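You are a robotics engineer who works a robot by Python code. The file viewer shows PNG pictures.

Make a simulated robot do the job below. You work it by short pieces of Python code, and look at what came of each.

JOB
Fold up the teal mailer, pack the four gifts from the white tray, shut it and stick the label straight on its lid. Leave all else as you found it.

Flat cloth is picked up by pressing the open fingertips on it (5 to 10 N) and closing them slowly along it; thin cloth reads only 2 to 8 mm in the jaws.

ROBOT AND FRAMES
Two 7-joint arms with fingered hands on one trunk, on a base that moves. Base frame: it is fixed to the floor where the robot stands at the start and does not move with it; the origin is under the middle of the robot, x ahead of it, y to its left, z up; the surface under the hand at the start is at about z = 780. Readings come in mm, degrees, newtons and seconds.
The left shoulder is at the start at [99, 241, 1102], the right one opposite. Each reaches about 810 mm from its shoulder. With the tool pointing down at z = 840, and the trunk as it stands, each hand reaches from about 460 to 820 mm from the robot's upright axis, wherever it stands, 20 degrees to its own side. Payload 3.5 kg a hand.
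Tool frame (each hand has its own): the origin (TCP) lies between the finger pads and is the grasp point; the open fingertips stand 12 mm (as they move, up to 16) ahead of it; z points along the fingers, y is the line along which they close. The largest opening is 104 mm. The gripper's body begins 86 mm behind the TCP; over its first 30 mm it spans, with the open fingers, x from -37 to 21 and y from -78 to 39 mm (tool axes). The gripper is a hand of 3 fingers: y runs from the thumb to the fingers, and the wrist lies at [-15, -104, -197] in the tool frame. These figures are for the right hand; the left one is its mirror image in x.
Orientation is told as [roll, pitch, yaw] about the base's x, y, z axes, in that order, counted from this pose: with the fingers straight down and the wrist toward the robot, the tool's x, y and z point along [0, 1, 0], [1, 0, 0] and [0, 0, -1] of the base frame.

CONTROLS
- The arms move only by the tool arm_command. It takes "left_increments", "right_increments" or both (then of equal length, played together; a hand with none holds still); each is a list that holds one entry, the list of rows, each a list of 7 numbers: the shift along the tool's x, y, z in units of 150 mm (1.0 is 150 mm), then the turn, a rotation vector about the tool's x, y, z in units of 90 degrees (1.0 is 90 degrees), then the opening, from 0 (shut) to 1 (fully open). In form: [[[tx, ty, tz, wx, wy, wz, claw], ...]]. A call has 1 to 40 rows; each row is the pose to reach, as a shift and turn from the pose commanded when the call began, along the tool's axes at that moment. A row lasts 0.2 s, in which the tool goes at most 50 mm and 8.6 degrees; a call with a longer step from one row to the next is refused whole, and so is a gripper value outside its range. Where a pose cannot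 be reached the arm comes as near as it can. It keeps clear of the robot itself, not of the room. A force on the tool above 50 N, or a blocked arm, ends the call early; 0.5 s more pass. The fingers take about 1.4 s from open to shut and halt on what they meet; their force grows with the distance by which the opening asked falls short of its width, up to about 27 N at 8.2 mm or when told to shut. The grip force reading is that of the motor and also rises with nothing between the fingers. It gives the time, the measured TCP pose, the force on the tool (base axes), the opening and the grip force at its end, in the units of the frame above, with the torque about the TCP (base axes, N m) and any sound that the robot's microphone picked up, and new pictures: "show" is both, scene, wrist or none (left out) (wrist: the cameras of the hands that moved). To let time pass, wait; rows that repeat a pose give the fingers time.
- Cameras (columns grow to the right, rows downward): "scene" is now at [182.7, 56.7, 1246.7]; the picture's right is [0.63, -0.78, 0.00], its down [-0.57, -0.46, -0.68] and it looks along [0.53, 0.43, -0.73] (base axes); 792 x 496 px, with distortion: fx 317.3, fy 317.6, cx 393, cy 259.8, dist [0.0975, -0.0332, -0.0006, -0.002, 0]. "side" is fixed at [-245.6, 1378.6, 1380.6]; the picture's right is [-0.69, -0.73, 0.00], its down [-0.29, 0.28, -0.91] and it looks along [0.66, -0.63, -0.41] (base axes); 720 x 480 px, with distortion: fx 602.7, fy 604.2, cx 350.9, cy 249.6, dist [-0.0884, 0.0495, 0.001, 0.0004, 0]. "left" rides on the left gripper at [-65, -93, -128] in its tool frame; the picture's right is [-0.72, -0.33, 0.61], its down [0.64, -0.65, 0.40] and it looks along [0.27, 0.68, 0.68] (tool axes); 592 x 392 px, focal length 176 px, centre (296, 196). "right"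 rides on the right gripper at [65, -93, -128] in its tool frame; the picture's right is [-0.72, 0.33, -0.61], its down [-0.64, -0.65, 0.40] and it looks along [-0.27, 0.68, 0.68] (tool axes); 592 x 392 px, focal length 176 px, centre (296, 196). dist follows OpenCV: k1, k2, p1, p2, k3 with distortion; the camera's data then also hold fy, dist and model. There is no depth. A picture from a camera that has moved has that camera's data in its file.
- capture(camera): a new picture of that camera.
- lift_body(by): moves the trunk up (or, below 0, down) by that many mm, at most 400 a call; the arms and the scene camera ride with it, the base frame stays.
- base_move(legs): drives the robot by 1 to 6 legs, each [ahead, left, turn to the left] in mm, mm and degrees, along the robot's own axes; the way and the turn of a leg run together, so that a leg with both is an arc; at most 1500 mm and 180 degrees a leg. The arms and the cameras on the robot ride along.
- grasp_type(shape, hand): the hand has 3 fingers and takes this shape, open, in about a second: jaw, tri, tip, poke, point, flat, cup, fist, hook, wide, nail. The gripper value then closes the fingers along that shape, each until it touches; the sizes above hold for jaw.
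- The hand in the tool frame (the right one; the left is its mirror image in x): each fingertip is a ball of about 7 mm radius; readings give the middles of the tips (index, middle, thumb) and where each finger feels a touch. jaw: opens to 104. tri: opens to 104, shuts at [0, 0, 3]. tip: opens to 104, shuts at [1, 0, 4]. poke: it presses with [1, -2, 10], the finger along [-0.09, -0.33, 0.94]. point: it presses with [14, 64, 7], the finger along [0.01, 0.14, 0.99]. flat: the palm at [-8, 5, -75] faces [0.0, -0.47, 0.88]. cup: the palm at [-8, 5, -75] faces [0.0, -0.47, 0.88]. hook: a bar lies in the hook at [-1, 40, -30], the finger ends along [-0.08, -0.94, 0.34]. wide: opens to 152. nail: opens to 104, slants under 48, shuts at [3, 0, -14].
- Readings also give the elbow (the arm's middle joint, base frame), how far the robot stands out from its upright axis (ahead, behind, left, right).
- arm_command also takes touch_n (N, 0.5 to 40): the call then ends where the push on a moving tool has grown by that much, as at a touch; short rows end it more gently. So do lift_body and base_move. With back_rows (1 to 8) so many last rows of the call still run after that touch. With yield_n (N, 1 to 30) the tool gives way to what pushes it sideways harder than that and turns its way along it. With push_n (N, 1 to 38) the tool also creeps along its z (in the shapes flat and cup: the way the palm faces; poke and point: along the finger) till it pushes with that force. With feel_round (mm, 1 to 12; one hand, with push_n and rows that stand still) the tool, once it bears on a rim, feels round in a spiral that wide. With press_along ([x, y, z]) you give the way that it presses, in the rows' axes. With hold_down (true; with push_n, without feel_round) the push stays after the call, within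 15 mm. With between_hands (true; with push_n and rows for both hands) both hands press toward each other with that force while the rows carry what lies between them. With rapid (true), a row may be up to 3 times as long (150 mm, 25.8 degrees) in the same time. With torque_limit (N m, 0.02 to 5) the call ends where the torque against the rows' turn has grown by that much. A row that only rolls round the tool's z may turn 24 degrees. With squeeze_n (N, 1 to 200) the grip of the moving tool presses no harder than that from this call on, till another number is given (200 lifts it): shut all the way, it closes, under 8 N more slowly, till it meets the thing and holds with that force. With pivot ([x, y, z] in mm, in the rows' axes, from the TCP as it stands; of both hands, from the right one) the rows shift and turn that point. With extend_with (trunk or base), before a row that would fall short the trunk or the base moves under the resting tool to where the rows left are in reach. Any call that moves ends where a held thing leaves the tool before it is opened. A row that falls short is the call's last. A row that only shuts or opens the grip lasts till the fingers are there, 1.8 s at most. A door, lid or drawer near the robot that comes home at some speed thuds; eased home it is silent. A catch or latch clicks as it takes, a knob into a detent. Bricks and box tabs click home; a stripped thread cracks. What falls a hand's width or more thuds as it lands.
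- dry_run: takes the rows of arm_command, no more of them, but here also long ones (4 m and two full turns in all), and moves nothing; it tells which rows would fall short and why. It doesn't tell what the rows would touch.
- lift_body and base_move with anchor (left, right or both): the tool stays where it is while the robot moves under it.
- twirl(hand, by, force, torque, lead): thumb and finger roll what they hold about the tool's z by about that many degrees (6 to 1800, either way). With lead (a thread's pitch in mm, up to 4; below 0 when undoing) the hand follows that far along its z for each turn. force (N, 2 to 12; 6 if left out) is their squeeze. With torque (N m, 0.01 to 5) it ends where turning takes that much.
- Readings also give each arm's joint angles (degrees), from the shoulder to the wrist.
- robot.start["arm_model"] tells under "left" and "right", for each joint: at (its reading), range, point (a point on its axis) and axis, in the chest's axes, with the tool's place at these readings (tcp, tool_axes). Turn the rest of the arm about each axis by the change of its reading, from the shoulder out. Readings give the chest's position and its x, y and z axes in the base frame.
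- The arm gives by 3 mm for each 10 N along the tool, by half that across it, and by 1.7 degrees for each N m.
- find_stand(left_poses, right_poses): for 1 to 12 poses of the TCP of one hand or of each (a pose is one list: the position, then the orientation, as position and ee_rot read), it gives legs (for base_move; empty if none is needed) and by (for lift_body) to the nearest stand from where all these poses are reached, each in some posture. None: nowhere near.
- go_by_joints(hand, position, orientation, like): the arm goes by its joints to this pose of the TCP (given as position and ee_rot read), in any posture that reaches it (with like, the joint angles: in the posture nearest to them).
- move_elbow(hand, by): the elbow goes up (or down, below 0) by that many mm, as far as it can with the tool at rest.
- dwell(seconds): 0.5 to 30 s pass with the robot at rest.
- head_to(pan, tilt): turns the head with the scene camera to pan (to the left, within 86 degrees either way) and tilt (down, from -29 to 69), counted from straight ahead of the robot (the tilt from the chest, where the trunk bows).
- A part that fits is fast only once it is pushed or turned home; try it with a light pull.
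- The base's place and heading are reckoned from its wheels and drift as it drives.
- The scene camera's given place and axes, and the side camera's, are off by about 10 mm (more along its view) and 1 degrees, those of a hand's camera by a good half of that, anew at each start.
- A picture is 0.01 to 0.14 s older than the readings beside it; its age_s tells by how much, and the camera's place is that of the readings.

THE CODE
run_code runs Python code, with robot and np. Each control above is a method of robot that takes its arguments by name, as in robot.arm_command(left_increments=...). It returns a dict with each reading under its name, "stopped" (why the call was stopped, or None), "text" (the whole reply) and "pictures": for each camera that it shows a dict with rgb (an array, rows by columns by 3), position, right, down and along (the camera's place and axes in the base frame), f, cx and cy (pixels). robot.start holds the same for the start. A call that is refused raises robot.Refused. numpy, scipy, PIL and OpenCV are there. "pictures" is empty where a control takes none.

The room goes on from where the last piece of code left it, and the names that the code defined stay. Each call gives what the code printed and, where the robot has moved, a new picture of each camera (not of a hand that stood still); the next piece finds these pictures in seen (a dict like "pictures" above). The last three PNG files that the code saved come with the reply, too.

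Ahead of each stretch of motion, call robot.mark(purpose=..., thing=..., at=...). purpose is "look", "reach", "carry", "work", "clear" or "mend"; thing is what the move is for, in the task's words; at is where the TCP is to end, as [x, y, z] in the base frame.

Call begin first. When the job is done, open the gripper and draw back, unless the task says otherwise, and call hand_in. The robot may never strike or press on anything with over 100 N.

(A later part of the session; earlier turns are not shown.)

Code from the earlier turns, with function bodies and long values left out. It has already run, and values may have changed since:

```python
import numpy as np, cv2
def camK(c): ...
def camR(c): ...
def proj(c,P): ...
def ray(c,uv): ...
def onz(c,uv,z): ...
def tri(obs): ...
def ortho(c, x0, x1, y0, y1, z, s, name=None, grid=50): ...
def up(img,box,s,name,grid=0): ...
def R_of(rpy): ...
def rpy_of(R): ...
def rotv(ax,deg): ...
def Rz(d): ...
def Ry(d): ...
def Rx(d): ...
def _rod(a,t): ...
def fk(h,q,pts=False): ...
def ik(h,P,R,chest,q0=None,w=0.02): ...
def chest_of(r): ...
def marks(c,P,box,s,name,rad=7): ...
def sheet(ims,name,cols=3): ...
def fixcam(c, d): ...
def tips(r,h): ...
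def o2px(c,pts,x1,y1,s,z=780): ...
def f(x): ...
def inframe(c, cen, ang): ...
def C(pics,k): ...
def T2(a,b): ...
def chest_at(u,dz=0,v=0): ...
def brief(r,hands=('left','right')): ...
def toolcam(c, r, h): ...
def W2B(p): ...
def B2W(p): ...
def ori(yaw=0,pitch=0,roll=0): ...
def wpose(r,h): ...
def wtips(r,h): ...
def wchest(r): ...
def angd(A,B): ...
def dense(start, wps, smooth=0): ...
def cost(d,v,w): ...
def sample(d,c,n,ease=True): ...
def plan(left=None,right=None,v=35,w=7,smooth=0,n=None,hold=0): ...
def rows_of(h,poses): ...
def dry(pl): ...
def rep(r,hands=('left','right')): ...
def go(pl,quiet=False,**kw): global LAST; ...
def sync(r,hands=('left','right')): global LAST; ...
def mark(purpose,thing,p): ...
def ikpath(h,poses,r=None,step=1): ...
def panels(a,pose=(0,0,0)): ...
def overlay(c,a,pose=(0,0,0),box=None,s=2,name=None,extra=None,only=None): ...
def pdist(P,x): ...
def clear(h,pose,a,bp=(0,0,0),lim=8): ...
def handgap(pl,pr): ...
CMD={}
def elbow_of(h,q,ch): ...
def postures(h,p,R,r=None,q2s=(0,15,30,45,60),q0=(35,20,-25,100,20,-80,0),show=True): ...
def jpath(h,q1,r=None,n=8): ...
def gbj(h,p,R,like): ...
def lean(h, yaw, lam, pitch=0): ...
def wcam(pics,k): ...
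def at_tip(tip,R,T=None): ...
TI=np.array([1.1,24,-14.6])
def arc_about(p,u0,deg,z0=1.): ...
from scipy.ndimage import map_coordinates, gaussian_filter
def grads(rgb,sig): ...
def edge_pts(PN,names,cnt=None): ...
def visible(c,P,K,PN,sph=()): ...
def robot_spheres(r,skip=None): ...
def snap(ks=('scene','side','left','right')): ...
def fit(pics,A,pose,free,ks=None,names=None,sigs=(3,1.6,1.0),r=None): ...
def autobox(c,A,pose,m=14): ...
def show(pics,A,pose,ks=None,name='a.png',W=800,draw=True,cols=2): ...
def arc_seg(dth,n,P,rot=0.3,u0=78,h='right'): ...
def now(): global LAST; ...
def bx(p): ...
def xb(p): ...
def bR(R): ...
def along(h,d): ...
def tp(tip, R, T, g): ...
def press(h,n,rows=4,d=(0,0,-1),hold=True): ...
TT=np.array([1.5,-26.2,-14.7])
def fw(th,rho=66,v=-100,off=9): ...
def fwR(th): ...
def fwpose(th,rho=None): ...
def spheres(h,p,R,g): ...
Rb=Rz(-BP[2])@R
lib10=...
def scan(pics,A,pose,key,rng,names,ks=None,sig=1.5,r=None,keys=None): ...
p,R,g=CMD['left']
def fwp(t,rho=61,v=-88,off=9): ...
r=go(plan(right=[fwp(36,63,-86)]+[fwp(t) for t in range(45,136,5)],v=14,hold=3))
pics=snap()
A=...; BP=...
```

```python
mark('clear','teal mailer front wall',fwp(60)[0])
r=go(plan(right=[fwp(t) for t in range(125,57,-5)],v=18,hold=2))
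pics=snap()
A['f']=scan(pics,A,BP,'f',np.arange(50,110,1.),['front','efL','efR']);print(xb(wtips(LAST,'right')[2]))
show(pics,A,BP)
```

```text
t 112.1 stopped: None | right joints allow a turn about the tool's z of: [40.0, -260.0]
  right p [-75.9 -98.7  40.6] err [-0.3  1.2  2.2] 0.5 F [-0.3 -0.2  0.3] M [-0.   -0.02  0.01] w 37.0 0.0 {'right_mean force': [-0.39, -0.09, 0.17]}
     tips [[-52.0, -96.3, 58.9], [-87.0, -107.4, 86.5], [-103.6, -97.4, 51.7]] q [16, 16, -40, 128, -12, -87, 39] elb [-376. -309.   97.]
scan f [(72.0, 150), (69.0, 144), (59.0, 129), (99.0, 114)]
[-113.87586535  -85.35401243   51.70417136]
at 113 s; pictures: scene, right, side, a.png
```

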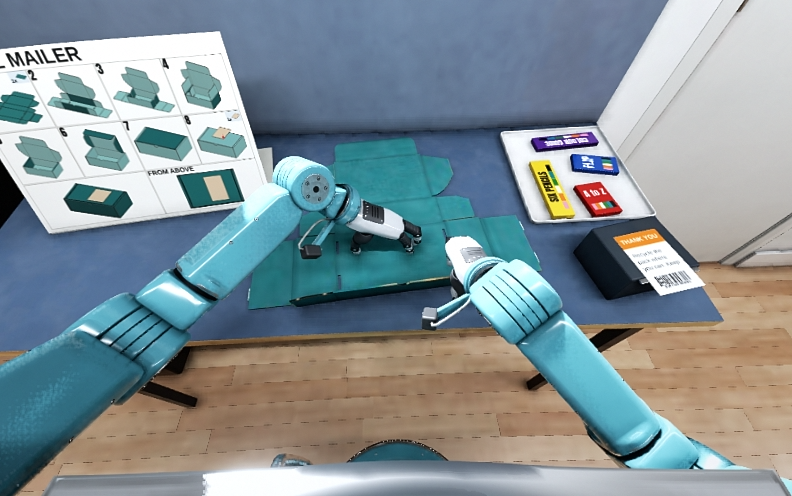

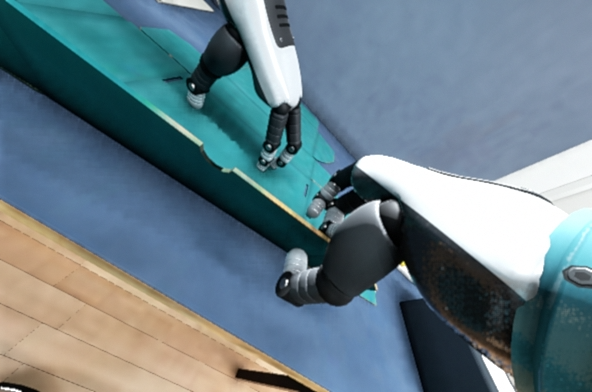

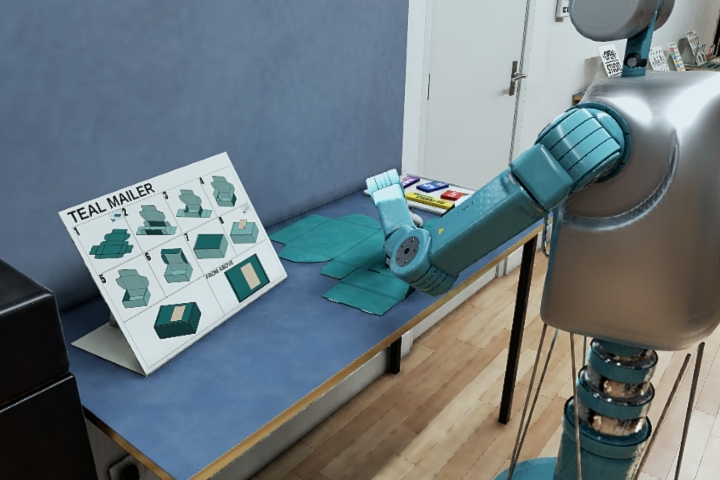

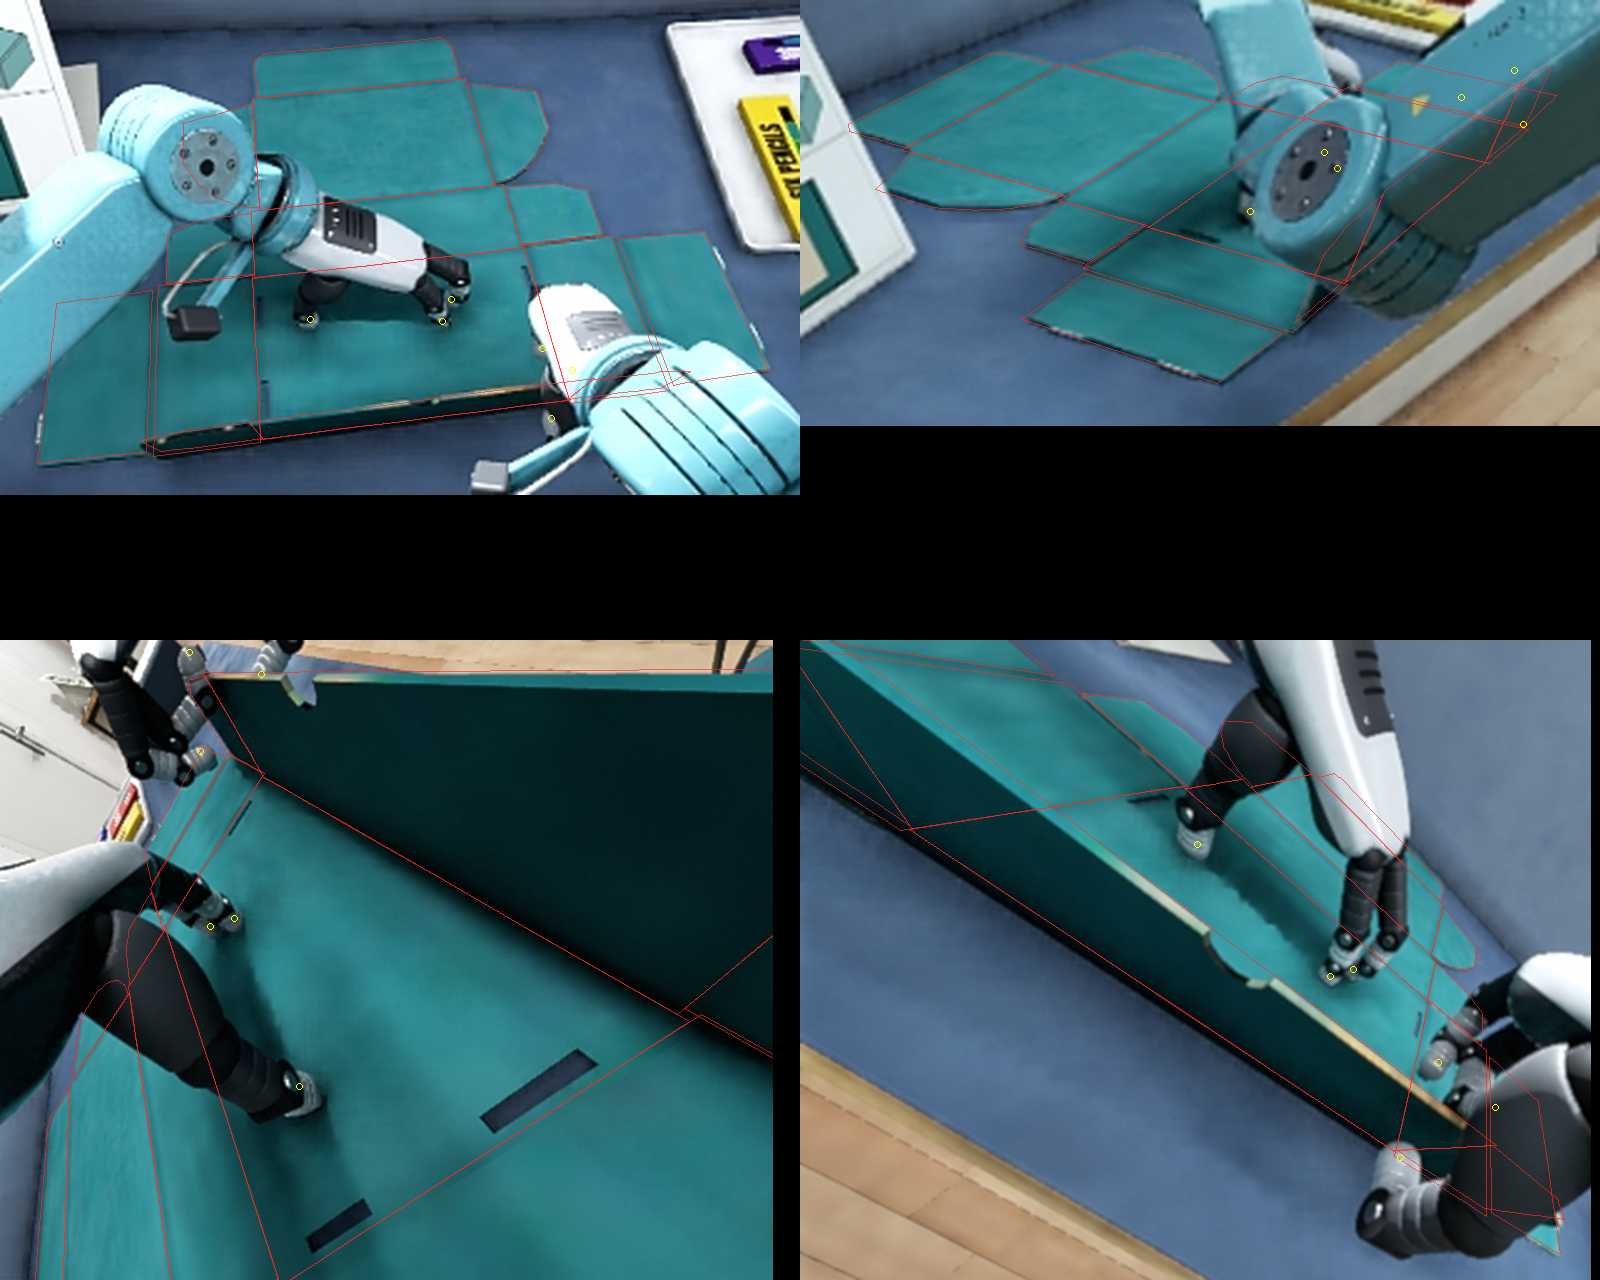

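```python
sync(LAST);p,R,g=CMD['left']
print('left tips box',np.round(xb(wtips(LAST,'left')),1))
Rl=bR(lean('left',-88,8)@Rx(-1.2))
mark('reach','teal mailer',bx((50,22,14)))
r=go(plan(left=[(p+[2,0,16],R,1),(bx((50,22,27)),Rl,1)],v=14,smooth=6));sync(r,('left',))
p,R,g=CMD['left']
go(plan(left=[(bx((50,22,15)),Rl,1)],v=8),quiet=True)
r=press('left',18)
print('left tips box',np.round(xb(wtips(r,'left')),1))
print(handgap(wpose(r,'left')+(1,),fwp(163)),clear('left',wpose(r,'left')+(.9,),dict(f=150),BP,12),clear('right',fwp(163),dict(f=163),BP,12))
```

```text
left tips box [[  5.8 -33.3   7.2]
 [ 22.1 -43.2  11.9]
 [ 20.   72.   10.1]]
t 115.5 stopped: None | left joints allow a turn about the tool's z of: [60.0, -100.0]
  left p [43.9 33.8 16.9] err [ -1.2   3.7 -10.1] 1.2 F [-0.7  0.1  0.1] M [0.   0.01 0.  ] w 96.4 0.0 
     tips [[49.2, -24.6, 12.8], [65.4, -22.1, 14.2], [33.9, 93.3, 15.7]] q [51, 14, -44, 78, 58, -70, -46] elb [-212.  295.  181.]
t 118.1 stopped: None | left joints allow a turn about the tool's z of: [60.0, -90.0]
  left p [45.3 28.5 11.6] err [0. 0. 0.] 0.0 F [-4.1  2.2 18.9] M [-0.12 -0.11  0.02] w 95.5 0.0 {'left_mean force': [-2.39, 1.33, 12.24], 'left_still pressing with': 18, 'left_touch': [None, [7.3, 60.6, 12.9], [-2.6, -65.0, 5.5]]}
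     tips [[50.6, -30.1, 9.2], [65.6, -26.8, 11.1], [35.0, 89.1, 8.6]] q [50, 14, -43, 77, 58, -67, -48] elb [-219.  292.  175.]
left tips box [[ 47.7 -38.4   9.2]
 [ 63.  -37.1  11.1]
 [ 47.6  81.8   8.6]]
(34.7, 'finger', 'fingerprox') {'thumb/base': -2.5, 'thumb/table': -0.5, 'finger/base': -0.6, 'finger/table': 1.4, 'finger/back': 8.1} {'thumb/front': 0.0, 'thumbprox/front': 4.6}
at 118 s; pictures: scene, left, side
```

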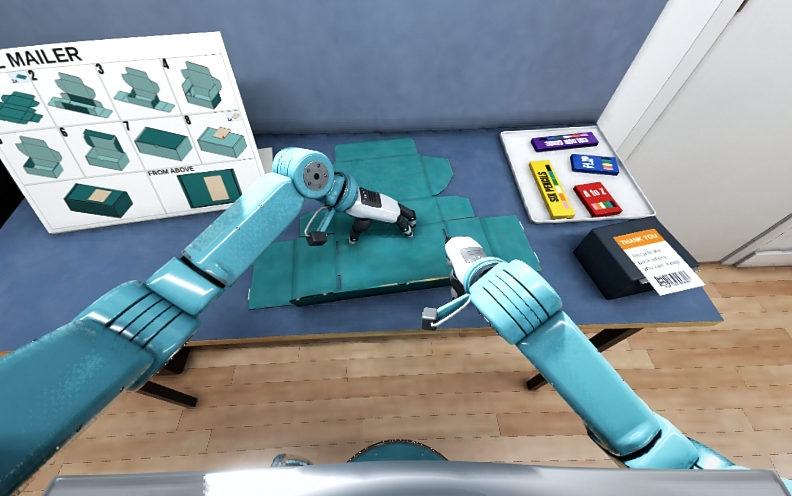

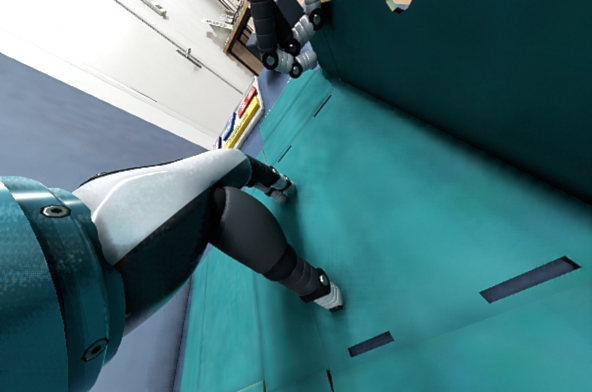

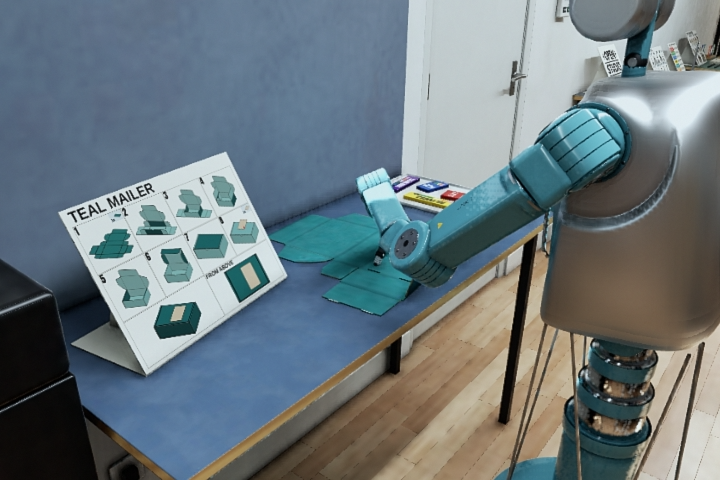

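```python
sync(LAST,('right',))
mark('work','teal mailer front wall',fwp(165)[0])
r=go(plan(right=[fwp(t,60) for t in range(65,166,5)],v=18,hold=2))
print('thumb',xb(wtips(r,'right')[2]));t_=xb(wtips(r,'right')[2]);print('angle',180-np.degrees(np.arctan2(t_[2]-1,t_[0]+76))+np.degrees(np.arcsin(9/np.hypot(t_[2]-1,t_[0]+76))))
mark('clear','teal mailer front wall',fwp(80)[0])
r=go(plan(right=[fwp(t,60) for t in range(160,76,-5)],v=22))
pics=snap()
A,BP=fit(pics,dict(f=87),BP,['u','v','yaw'],sigs=(2,1.2),names=['oL','oR','iL','iR','ebR','ebL','lid','dR','dL','tuck'])
A['f']=scan(pics,A,BP,'f',np.arange(70,105,1.),['front','efL','efR'])
show(pics,A,BP)
```

```text
t 120.8 stopped: None | right joints allow a turn about the tool's z of: [50.0, -210.0]
  right p [ 17.4 -89.9  30.1] err [-0.1 -2.  15.8] 0.5 F [-16.7  -7.5  29.3] M [-0.11  0.44  0.08] w 37.4 0.2 {'right_mean force': [-15.13, -8.05, 27.28], 'right_touch': [None, None, [-2.5, -19.0, -9.9]]}
     tips [[41.4, -87.2, 48.3], [6.7, -98.7, 76.1], [-9.6, -92.3, 43.8]] q [30, 13, -38, 108, -3, -79, 37] elb [-307. -292.  116.]
thumb [-20.04491537 -92.37401172  43.81690798]
angle 149.9155509958563
t 122.7 stopped: None | right joints allow a turn about the tool's z of: [50.0, -250.0]
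  right p [ -55.7 -100.1   50.8] err [ 1.1 -2.6  3.2] 0.3 F [-0.5 -0.2 -0.2] M [0.01 0.02 0.01] w 36.5 0.1 
     tips [[-31.6, -97.5, 68.9], [-66.4, -108.9, 96.8], [-83.2, -100.1, 61.1]] q [21, 16, -40, 126, -7, -88, 39] elb [-352. -308.  103.]
fit {'f': 87.0} [10.23, 0.97, 11.54] 551
scan f [(75.0, 105), (88.0, 57), (103.0, 53), (97.0, 50)]
at 124 s; pictures: scene, right, left, side, a.png
```

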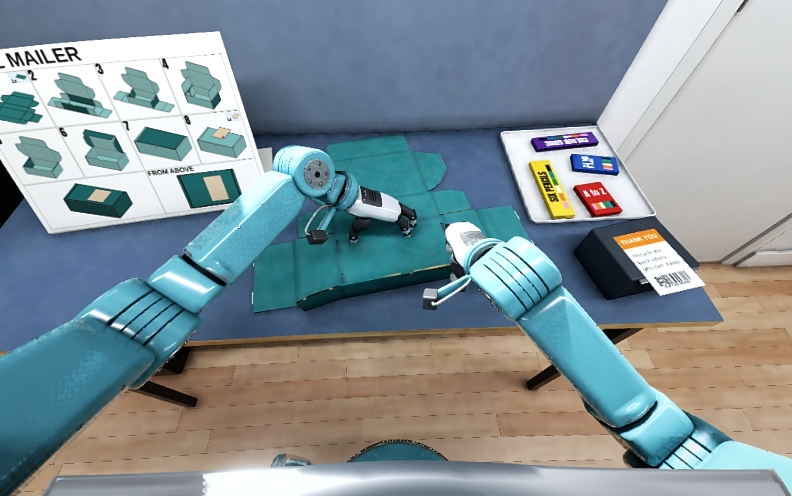

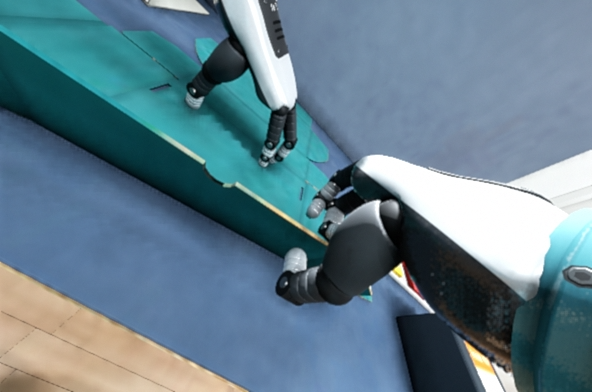

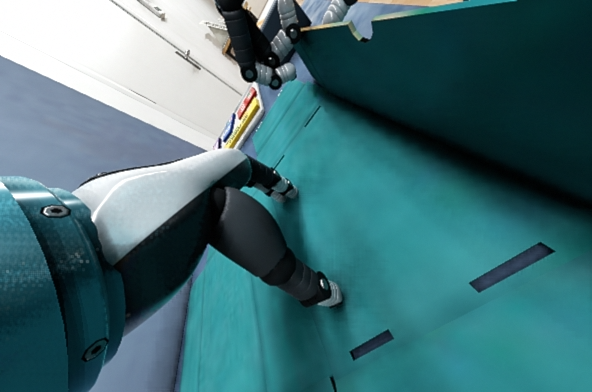

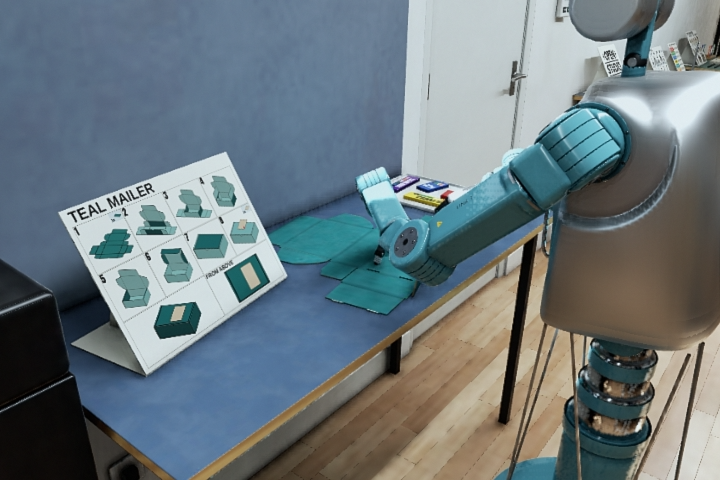

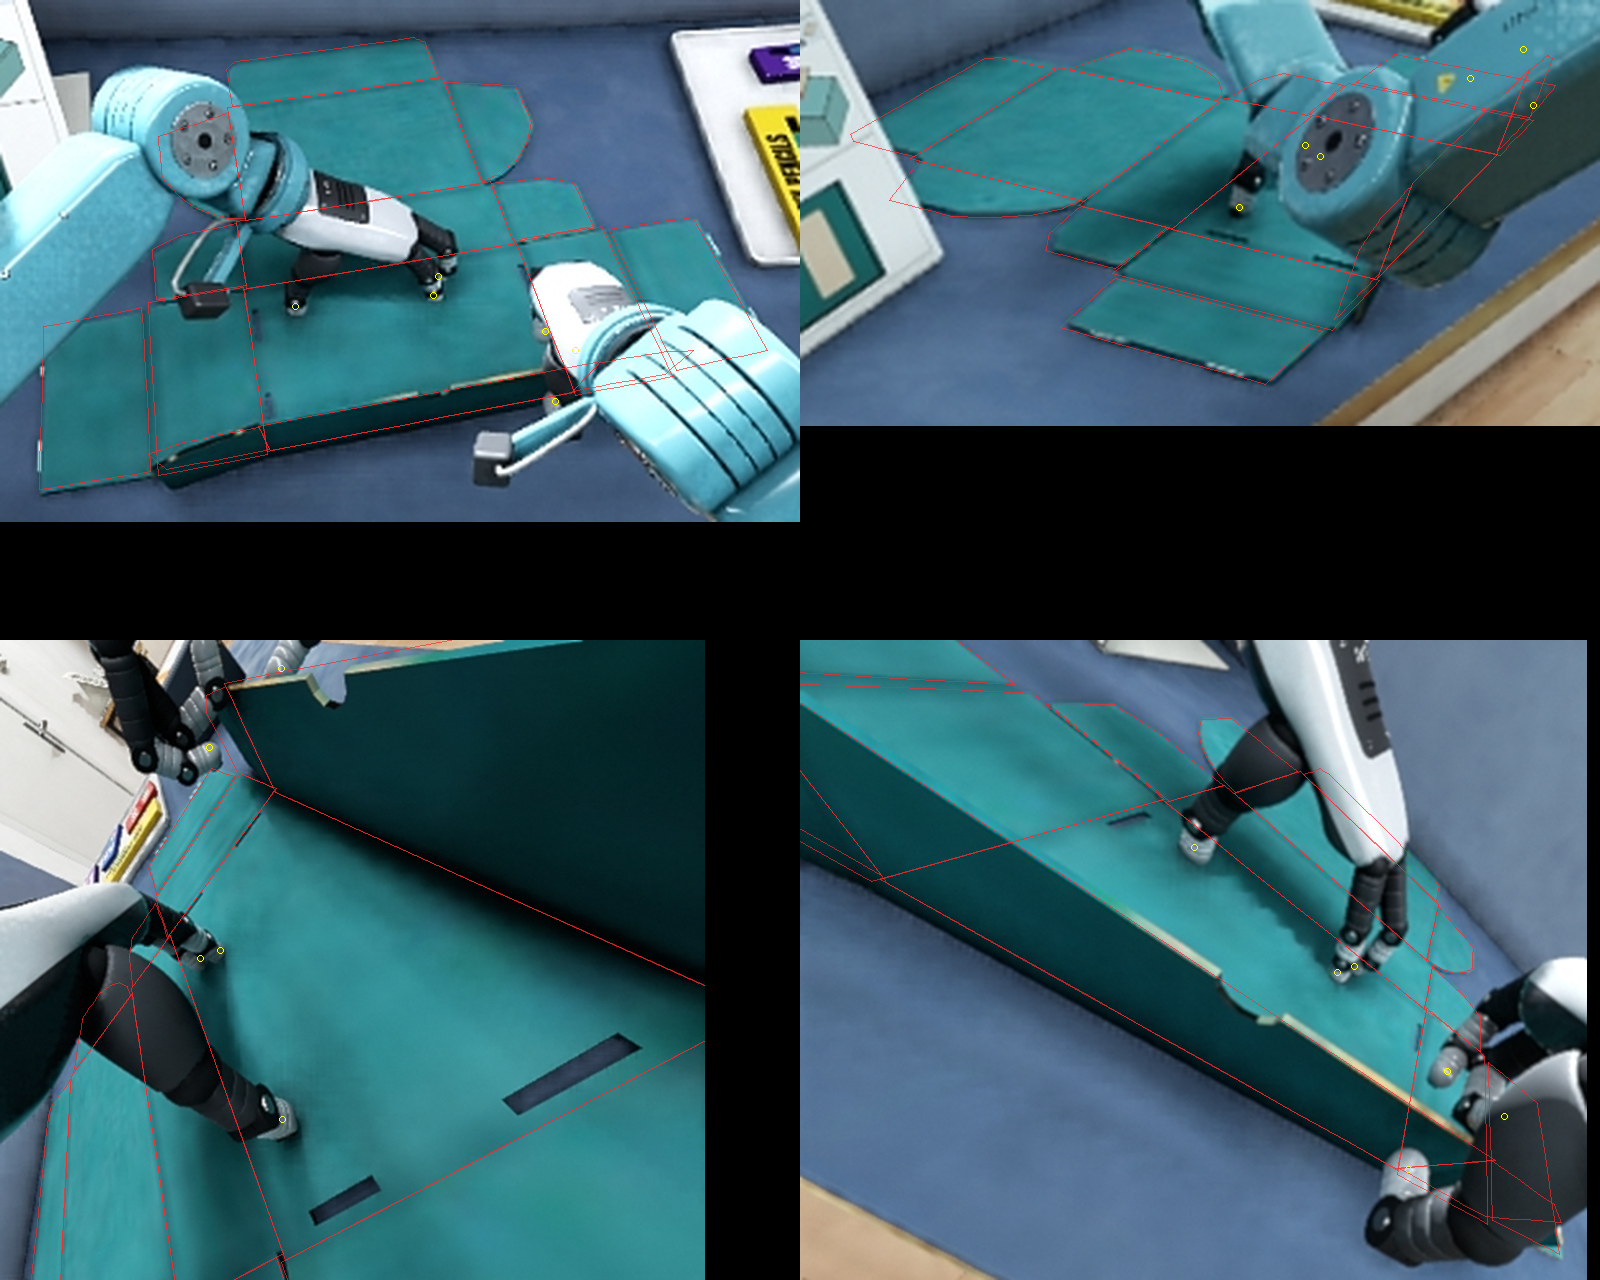

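```python
A['efL']=scan(pics,A,BP,'efL',np.arange(-30,20,1.),['efL'],ks=['scene','side','right'])
def cen_gyr(a):
    PN=panels(a,(0,0,0));pts=[];w=[]
    for n,P in PN.items():
        for i in range(1,len(P)-1):
            tri_=P[[0,i,i+1]];ar=np.linalg.norm(np.cross(tri_[1]-tri_[0],tri_[2]-tri_[0]))/2
            for l in ((2/3,1/6,1/6),(1/6,2/3,1/6),(1/6,1/6,2/3)): pts.append(np.array(l)@tri_);w.append(ar/3)
    pts=np.array(pts)[:,:2];w=np.array(w);c=(pts*w[:,None]).sum(0)/w.sum();return c,(np.linalg.norm(pts-c,axis=1)*w).sum()/w.sum()
def drag(bp,cb,d,a):
    c,rho=cen_gyr(a);bp=np.array(bp,float)
    for _ in range(100):
        R=Rz(bp[2])[:2,:2];P=R@np.array(cb)+bp[:2];r_=R@(np.array(cb)-c);vp=np.array(d)/100
        bp[2]+=np.degrees((r_[0]*vp[1]-r_[1]*vp[0])/(rho**2+r_@r_));bp[:2]=P+vp-Rz(bp[2])[:2,:2]@np.array(cb)
    return np.round(bp,1)
print(cen_gyr(A))
for d in ((-124,11),(-124,0),(-122,20)): print(d,drag(BP,(-83,-85),d,A))
sync(LAST)
c0=bx((-80,-85,58))
def ip(tipW,Rw,g=.35): return (np.array(tipW,float)-Rw@TI,Rw,g)
wps=[ip(c0+[6,0,2],ori(12,5))]+[ip(c0+np.array([-128,11,0])*t,ori(12+42*t,5-2*t)) for t in (.25,.5,.75,1)]
pL=CMD['left'][0];Rl=Rz(2)@lean('left',-88,8)@Rx(-1.2)
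pl=plan(left=[(pL+[-3,-3,22],CMD['left'][1],1),(np.array([-55,18,38]),Rl,1)],right=wps,v=14,w=5,smooth=6);dry(pl);ikpath('right',pl['right'],step=4)
print(clear('right',wps[-1],A,(-98,0,2),10))
```

```text
scan efL [(-13.0, 27)]
(array([ 8.02334233e+01, -2.17632207e-02]), np.float64(170.1185143523484))
(-124, 11) [-93.4  -4.6  -1.2]
(-124, 0) [-95.4 -13.7   0.2]
(-122, 20) [-90.    3.   -2.1]
DRY 12 rows: every row is in reach
left fingertips at the last pose, as now bent (base frame): [[531.0, 335.0, 805.0], [549.0, 335.0, 807.0], [516.0, 449.0, 807.0]]
right fingertips at the last pose, as now bent (base frame): [[417.0, 276.0, 836.0], [410.0, 244.0, 867.0], [390.0, 232.0, 833.0]]
0 [ -59. -101.   49.] [ 21.  18. -39. 126.  -4. -88.  37.] 0.0
4 [-105. -105.   42.] [ 17.  27. -38. 133.  10. -82.  28.] 0.0
8 [-159. -107.   42.] [ 15.  38. -39. 140.  25. -74.  17.] 0.0
10 [-186. -107.   42.] [ 15.  43. -41. 141.  32. -70.  10.] 2.7
11 [-192. -107.   42.] [ 16.  44. -41. 141.  35. -69.   8.] 4.3
{'finger/front': -1.0, 'fingerprox/front': 6.1, 'middle/front': 2.2, 'middle/efR': 7.2}
at 126 s; pictures: scene, side
```

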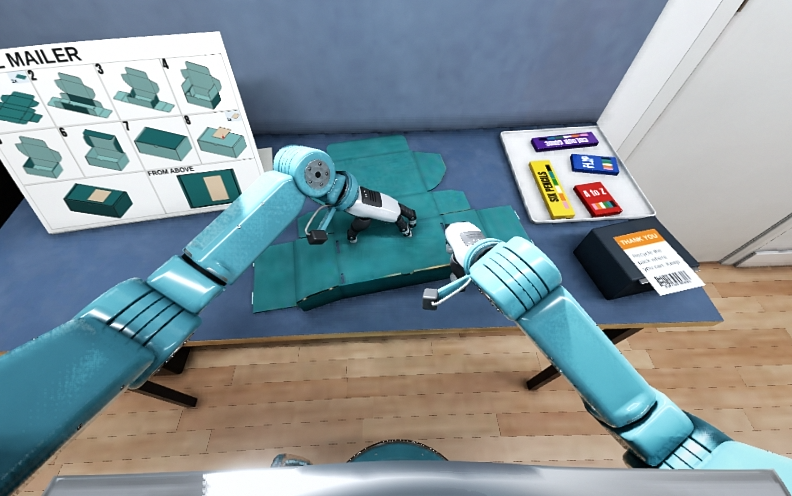

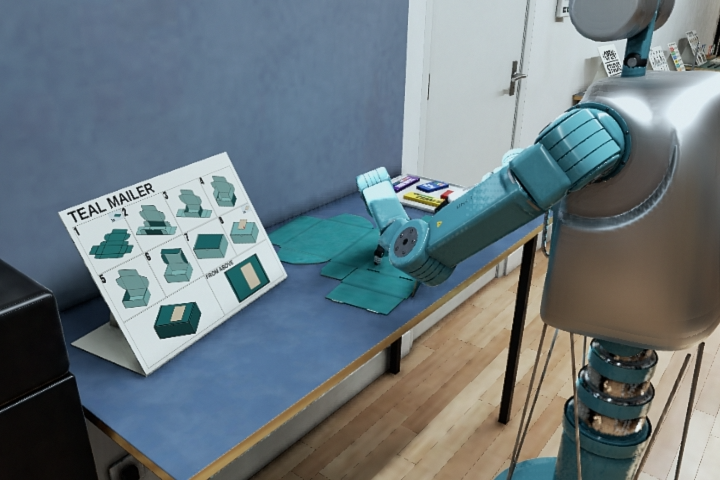

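```python
print(drag(BP,(-83,-66),(-126,10),A))
c0=bx((-80,-66,60))
wps=[ip(c0+[9,0,2],ori(12,5))]+[ip(c0+np.array([-131,10,0])*t,ori(12+44*t,5-3*t)) for t in (.25,.5,.75,1)]
pl=plan(left=[(pL+[-3,-3,24],CMD['left'][1],1),(np.array([-55,16,40]),Rl,1)],right=wps,v=14,w=5,smooth=6);d=dry(pl)
print(min(handgap(a,b) for a,b in zip(pl['left'],pl['right'])))
if 'every row' in d['text']:
    mark('carry','teal mailer',wps[-1][0])
    r=go(pl);sync(r)
    pics=snap()
    A,BP=fit(pics,A,(-96,-3,1.5),['u','v','yaw'],sigs=(6,3,1.3),names=['oL','oR','iL','iR','ebR','ebL','lid','dR','dL','tuck'])
    A['f']=scan(pics,A,BP,'f',np.arange(55,95,1.),['front','efL','efR'])
    show(pics,A,BP)
```

```text
[-101.1   -4.     0.2]
DRY 13 rows: every row is in reach
left fingertips at the last pose, as now bent (base frame): [[532.0, 331.0, 807.0], [548.0, 334.0, 810.0], [517.0, 447.0, 808.0]]
right fingertips at the last pose, as now bent (base frame): [[408.0, 293.0, 838.0], [402.0, 261.0, 870.0], [383.0, 248.0, 836.0]]
(64.1, 'fingerbase', 'fingerprox')
t 131.6 stopped: None | left joints allow a turn about the tool's z of: [170.0, -90.0] / right joints allow a turn about the tool's z of: [10.0, -240.0]
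  left p [-54.9  17.1  31.3] err [ 0.1  1.1 -8.7] 0.9 F [-0.2  0.  -1.1] M [-0.02  0.01 -0.02] w 100.6 0.0 
     tips [[-55.3, -41.3, 28.9], [-39.2, -40.2, 29.5], [-60.0, 75.6, 27.6]] q [41, 20, -46, 104, 54, -74, -35] elb [-256.  326.  153.]
  right p [-197.2  -88.1   43.6] err [ 1.   1.7 -1. ] 0.2 F [-0.2  0.3  0.6] M [ 0.02 -0.04 -0.01] w 36.1 0.1 {'right_touch': [[4.5, 21.5, -5.9], None, None]}
     tips [[-183.6, -67.0, 58.4], [-194.0, -97.7, 90.5], [-213.8, -109.3, 58.0]] q [18, 40, -44, 142, 32, -74, 8] elb [-373. -421.  148.]
fit {'f': 75.0, 'efL': -13.0} [-80.11, -16.78, 0.42] 558
scan f [(55.0, 167), (81.0, 98), (77.0, 96), (94.0, 90)]
at 132 s; pictures: scene, right, left, side, a.png
```

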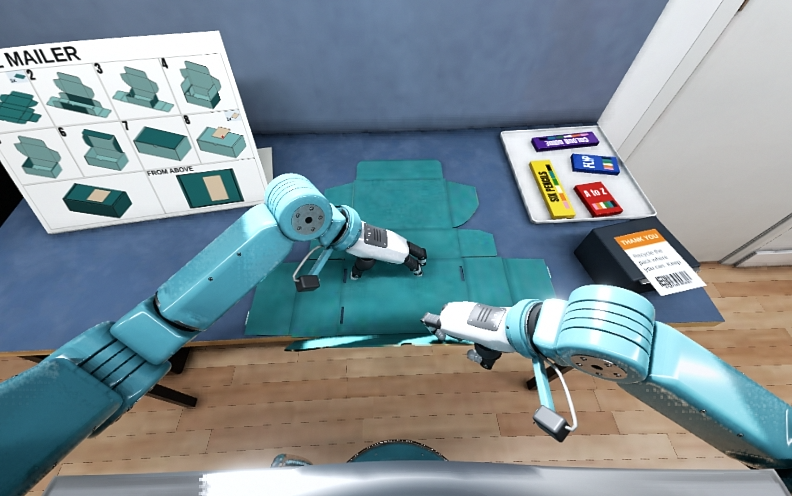

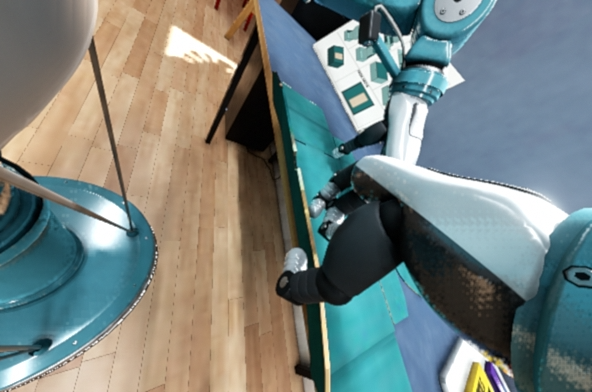

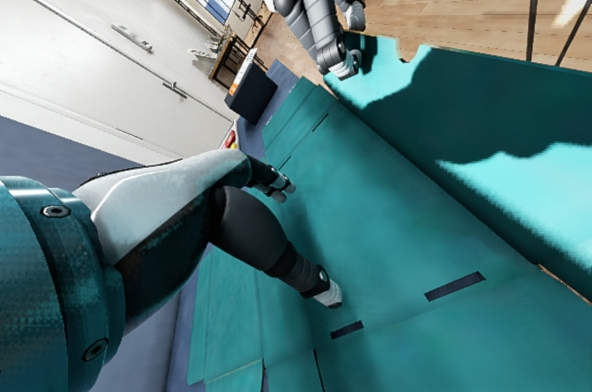

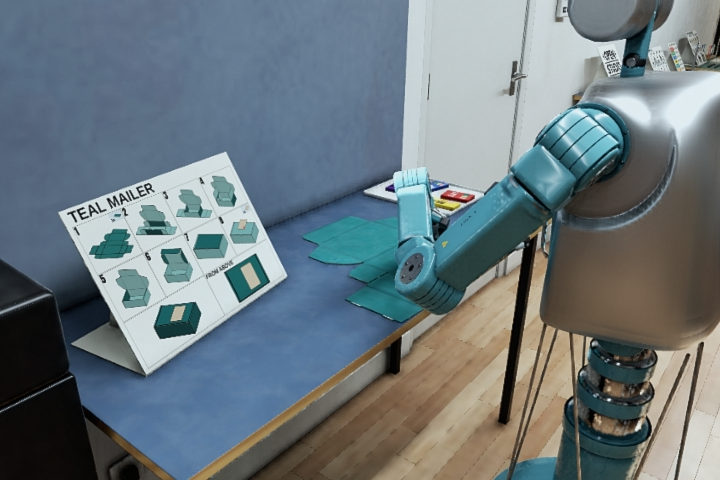

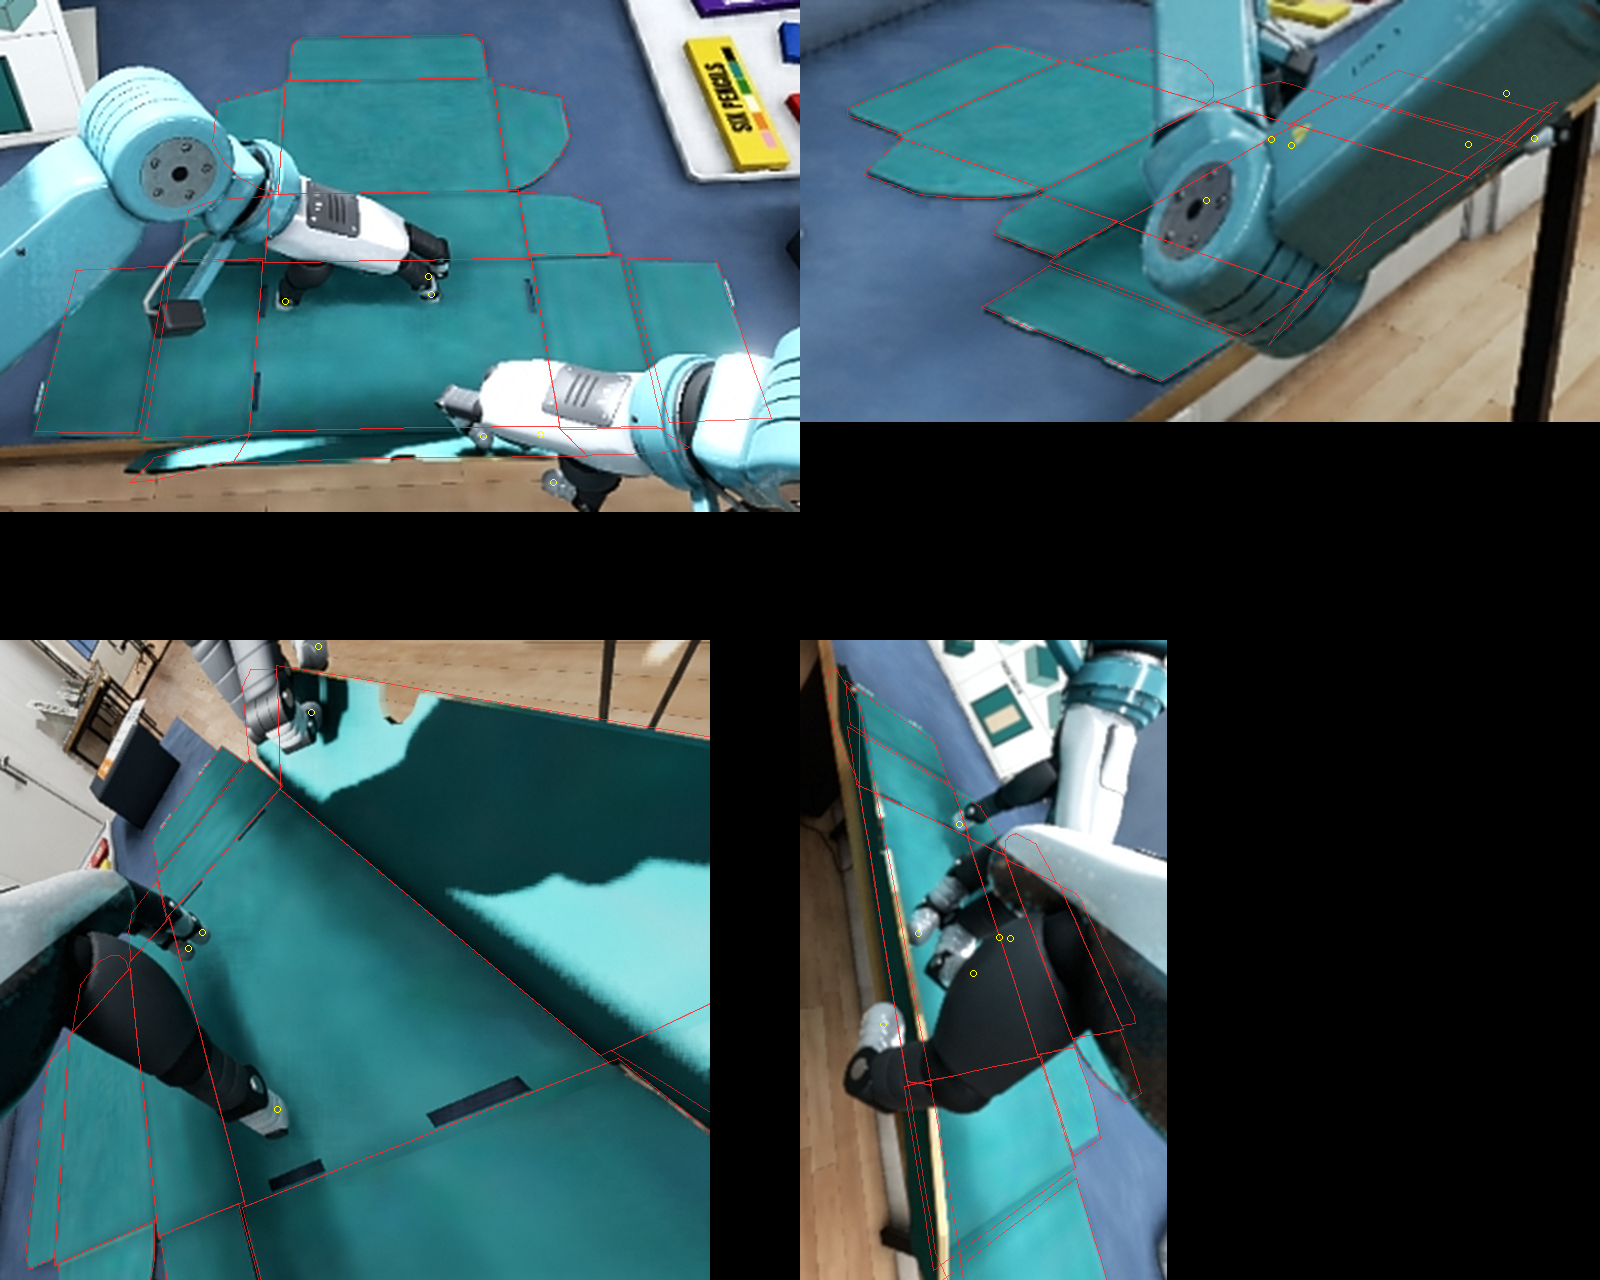

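```python
TN=np.array([5.5,-19.8,-7.3])   # +x corner of the thumb nail
Rt=lean('right',62,9,3.5)
print(np.round(Rt@(TI-TT),1),np.round(Rt@np.array([-15,-104,-197]),0))
st=tp((232,-174-13,12),Rt,TT,.35)
p,R,g=CMD['right']
pl=plan(left=[(bx((48,18,16)),bR(lean('left',-88,8)@Rx(-1.2)),1)],right=[(p+[8,0,30],R,g),(p+[60,-50,75],bR(ori(58,3)),g),(st[0]+[-30,-8,45],st[1],g),st],v=38,smooth=15);d=dry(pl)
print([clear('right',q,dict(f=65),BP,4) for q in pl['right']])
ikpath('right',pl['right'],step=4)
```

```text
[23.9 44.1  3. ] [-69. -95. 190.]
DRY 13 rows: every row is in reach
left fingertips at the last pose, as now bent (base frame): [[553.0, 318.0, 792.0], [570.0, 321.0, 794.0], [543.0, 435.0, 792.0]]
right fingertips at the last pose, as now bent (base frame): [[777.0, 241.0, 793.0], [770.0, 210.0, 825.0], [757.0, 194.0, 791.0]]
[{'finger/front': 3.3}, {}, {}, {}, {}, {}, {}, {}, {}, {}, {}, {}, {}]
0 [-192.  -89.   62.] [ 22.  39. -42. 141.  38. -78.   8.] 10.1
1 [-172. -105.   89.] [ 26.  41. -37. 141.  47. -79.   6.] 8.5
4 [ -80. -148.  103.] [ 34.  44. -31. 127.  60. -75.  -8.] 0.0
8 [  64. -174.   65.] [ 48.  32. -35.  90.  63. -68. -35.] 0.0
12 [ 169. -180.   -1.] [ 64.  14. -35.  37.  69. -57. -68.] 0.0
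at 132 s; pictures: scene, side
```

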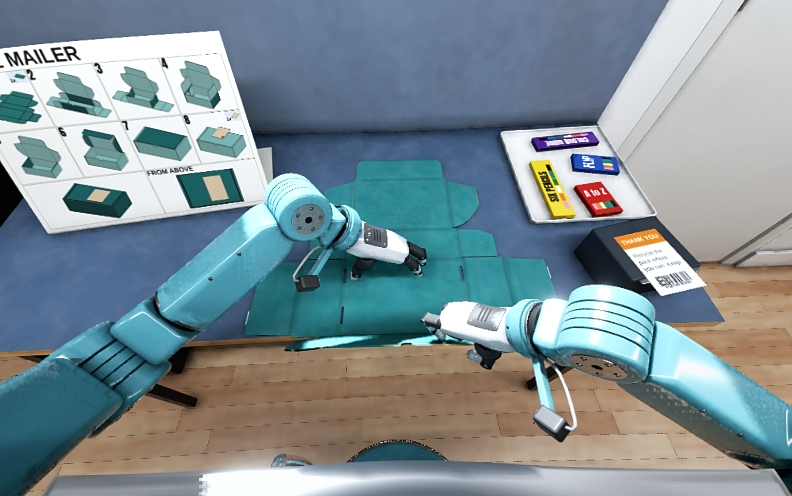

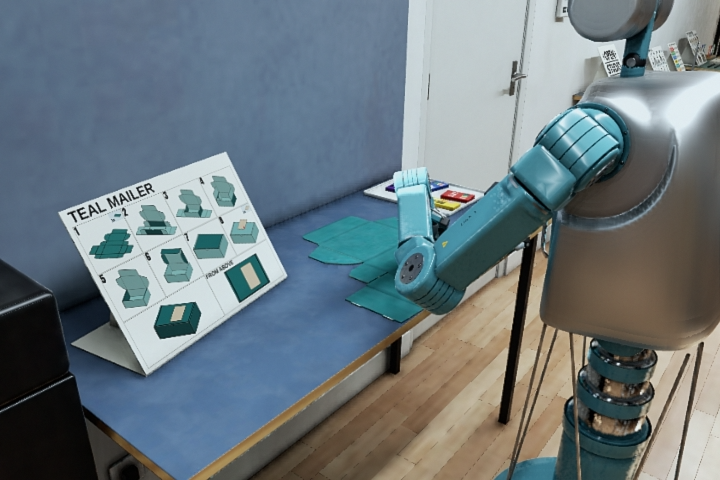

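```python
st=tp((232,-174-15,13),Rt,TT,.35)
pl=plan(left=[(bx((48,18,16)),bR(lean('left',-88,8)@Rx(-1.2)),1)],right=[(p+[8,0,30],R,g),(p+[60,-50,75],bR(ori(58,3)),g),(st[0]+[-30,-8,45],st[1],g),st],v=38,smooth=15)
mark('reach','teal mailer lid wing',st[0])
r=go(pl)
r=press('left',22)
sync(r,('right',))
r=press('right',2.5,hold=False)
pics=snap()
A,BP=fit(pics,A,BP,['u','v','yaw'],ks=['scene','right','left'],sigs=(2,1.2),names=['oL','oR','iL','iR','ebR','ebL','lid','dR','dL','tuck'])
A['f']=scan(pics,A,BP,'f',np.arange(50,85,1.),['front','efL','efR'])
print(xb(wtips(r,'right')))
show(pics,A,BP)
```

```text
t 135.3 stopped: None | left joints allow a turn about the tool's z of: [150.0, -90.0] / right joints allow a turn about the tool's z of: [130.0, 0.0]
  left p [-33.5   1.9  16.3] err [-1.3  0.3  0.3] 0.4 F [ 0.3  1.1 -0.8] M [ 0.02 -0.01  0.  ] w 100.6 0.0 
     tips [[-36.6, -56.5, 13.9], [-20.4, -56.1, 14.6], [-36.0, 60.6, 12.6]] q [44, 17, -47, 94, 56, -72, -42] elb [-238.  306.  159.]
  right p [ 170.2 -183.9   -2.6] err [ 1.1 -2.  -2.9] 0.4 F [-0.2  0.1 -0.2] M [-0.02 -0.01 -0.02] w 35.9 0.0 
     tips [[179.3, -160.9, 12.9], [167.1, -191.2, 44.7], [153.8, -206.2, 10.3]] q [65, 14, -37, 35, 71, -56, -70] elb [-168. -298.  239.]
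t 136.6 stopped: None | left joints allow a turn about the tool's z of: [150.0, -80.0]
  left p [-32.4  -0.2  12.1] err [0. 0. 0.] 0.0 F [-3.9  2.7 22.1] M [ 0.02 -0.06  0.06] w 99.7 0.0 {'left_mean force': [-2.08, 1.95, 14.13], 'left_still pressing with': 22, 'left_touch': [[-7.6, 58.2, 9.6], [6.8, 60.3, 10.9], [-0.2, -62.7, 5.7]]}
     tips [[-35.2, -58.6, 10.4], [-18.7, -57.2, 12.6], [-34.3, 60.3, 9.3]] q [44, 17, -47, 94, 55, -70, -43] elb [-243.  306.  154.]
t 137.9 stopped: None | right joints allow a turn about the tool's z of: [130.0, 0.0]
  right p [ 168.3 -184.5   -5.3] err [0. 0. 0.] 0.0 F [ 0.9 -0.1  2.2] M [ 0.03  0.03 -0.01] w 36.9 0.1 {'right_mean force': [-0.17, 0.32, 1.06], 'right_touch': [[5.3, 21.9, -7.0], None, [3.6, -26.5, -7.2]]}
     tips [[175.7, -160.7, 10.0], [165.2, -191.8, 42.0], [152.0, -205.5, 7.5]] q [65, 14, -36, 34, 72, -56, -71] elb [-171. -298.  238.]
fit {'f': 55.0, 'efL': -13.0} [-81.98, -14.57, 0.28] 424
scan f [(68.0, 135), (61.0, 129)]
[[ 256.96662347 -147.37412987    9.96192039]
 [ 246.31662827 -178.46681908   42.04029753]
 [ 233.08496861 -192.04057873    7.49921718]]
at 138 s; pictures: scene, right, left, side, a.png
```

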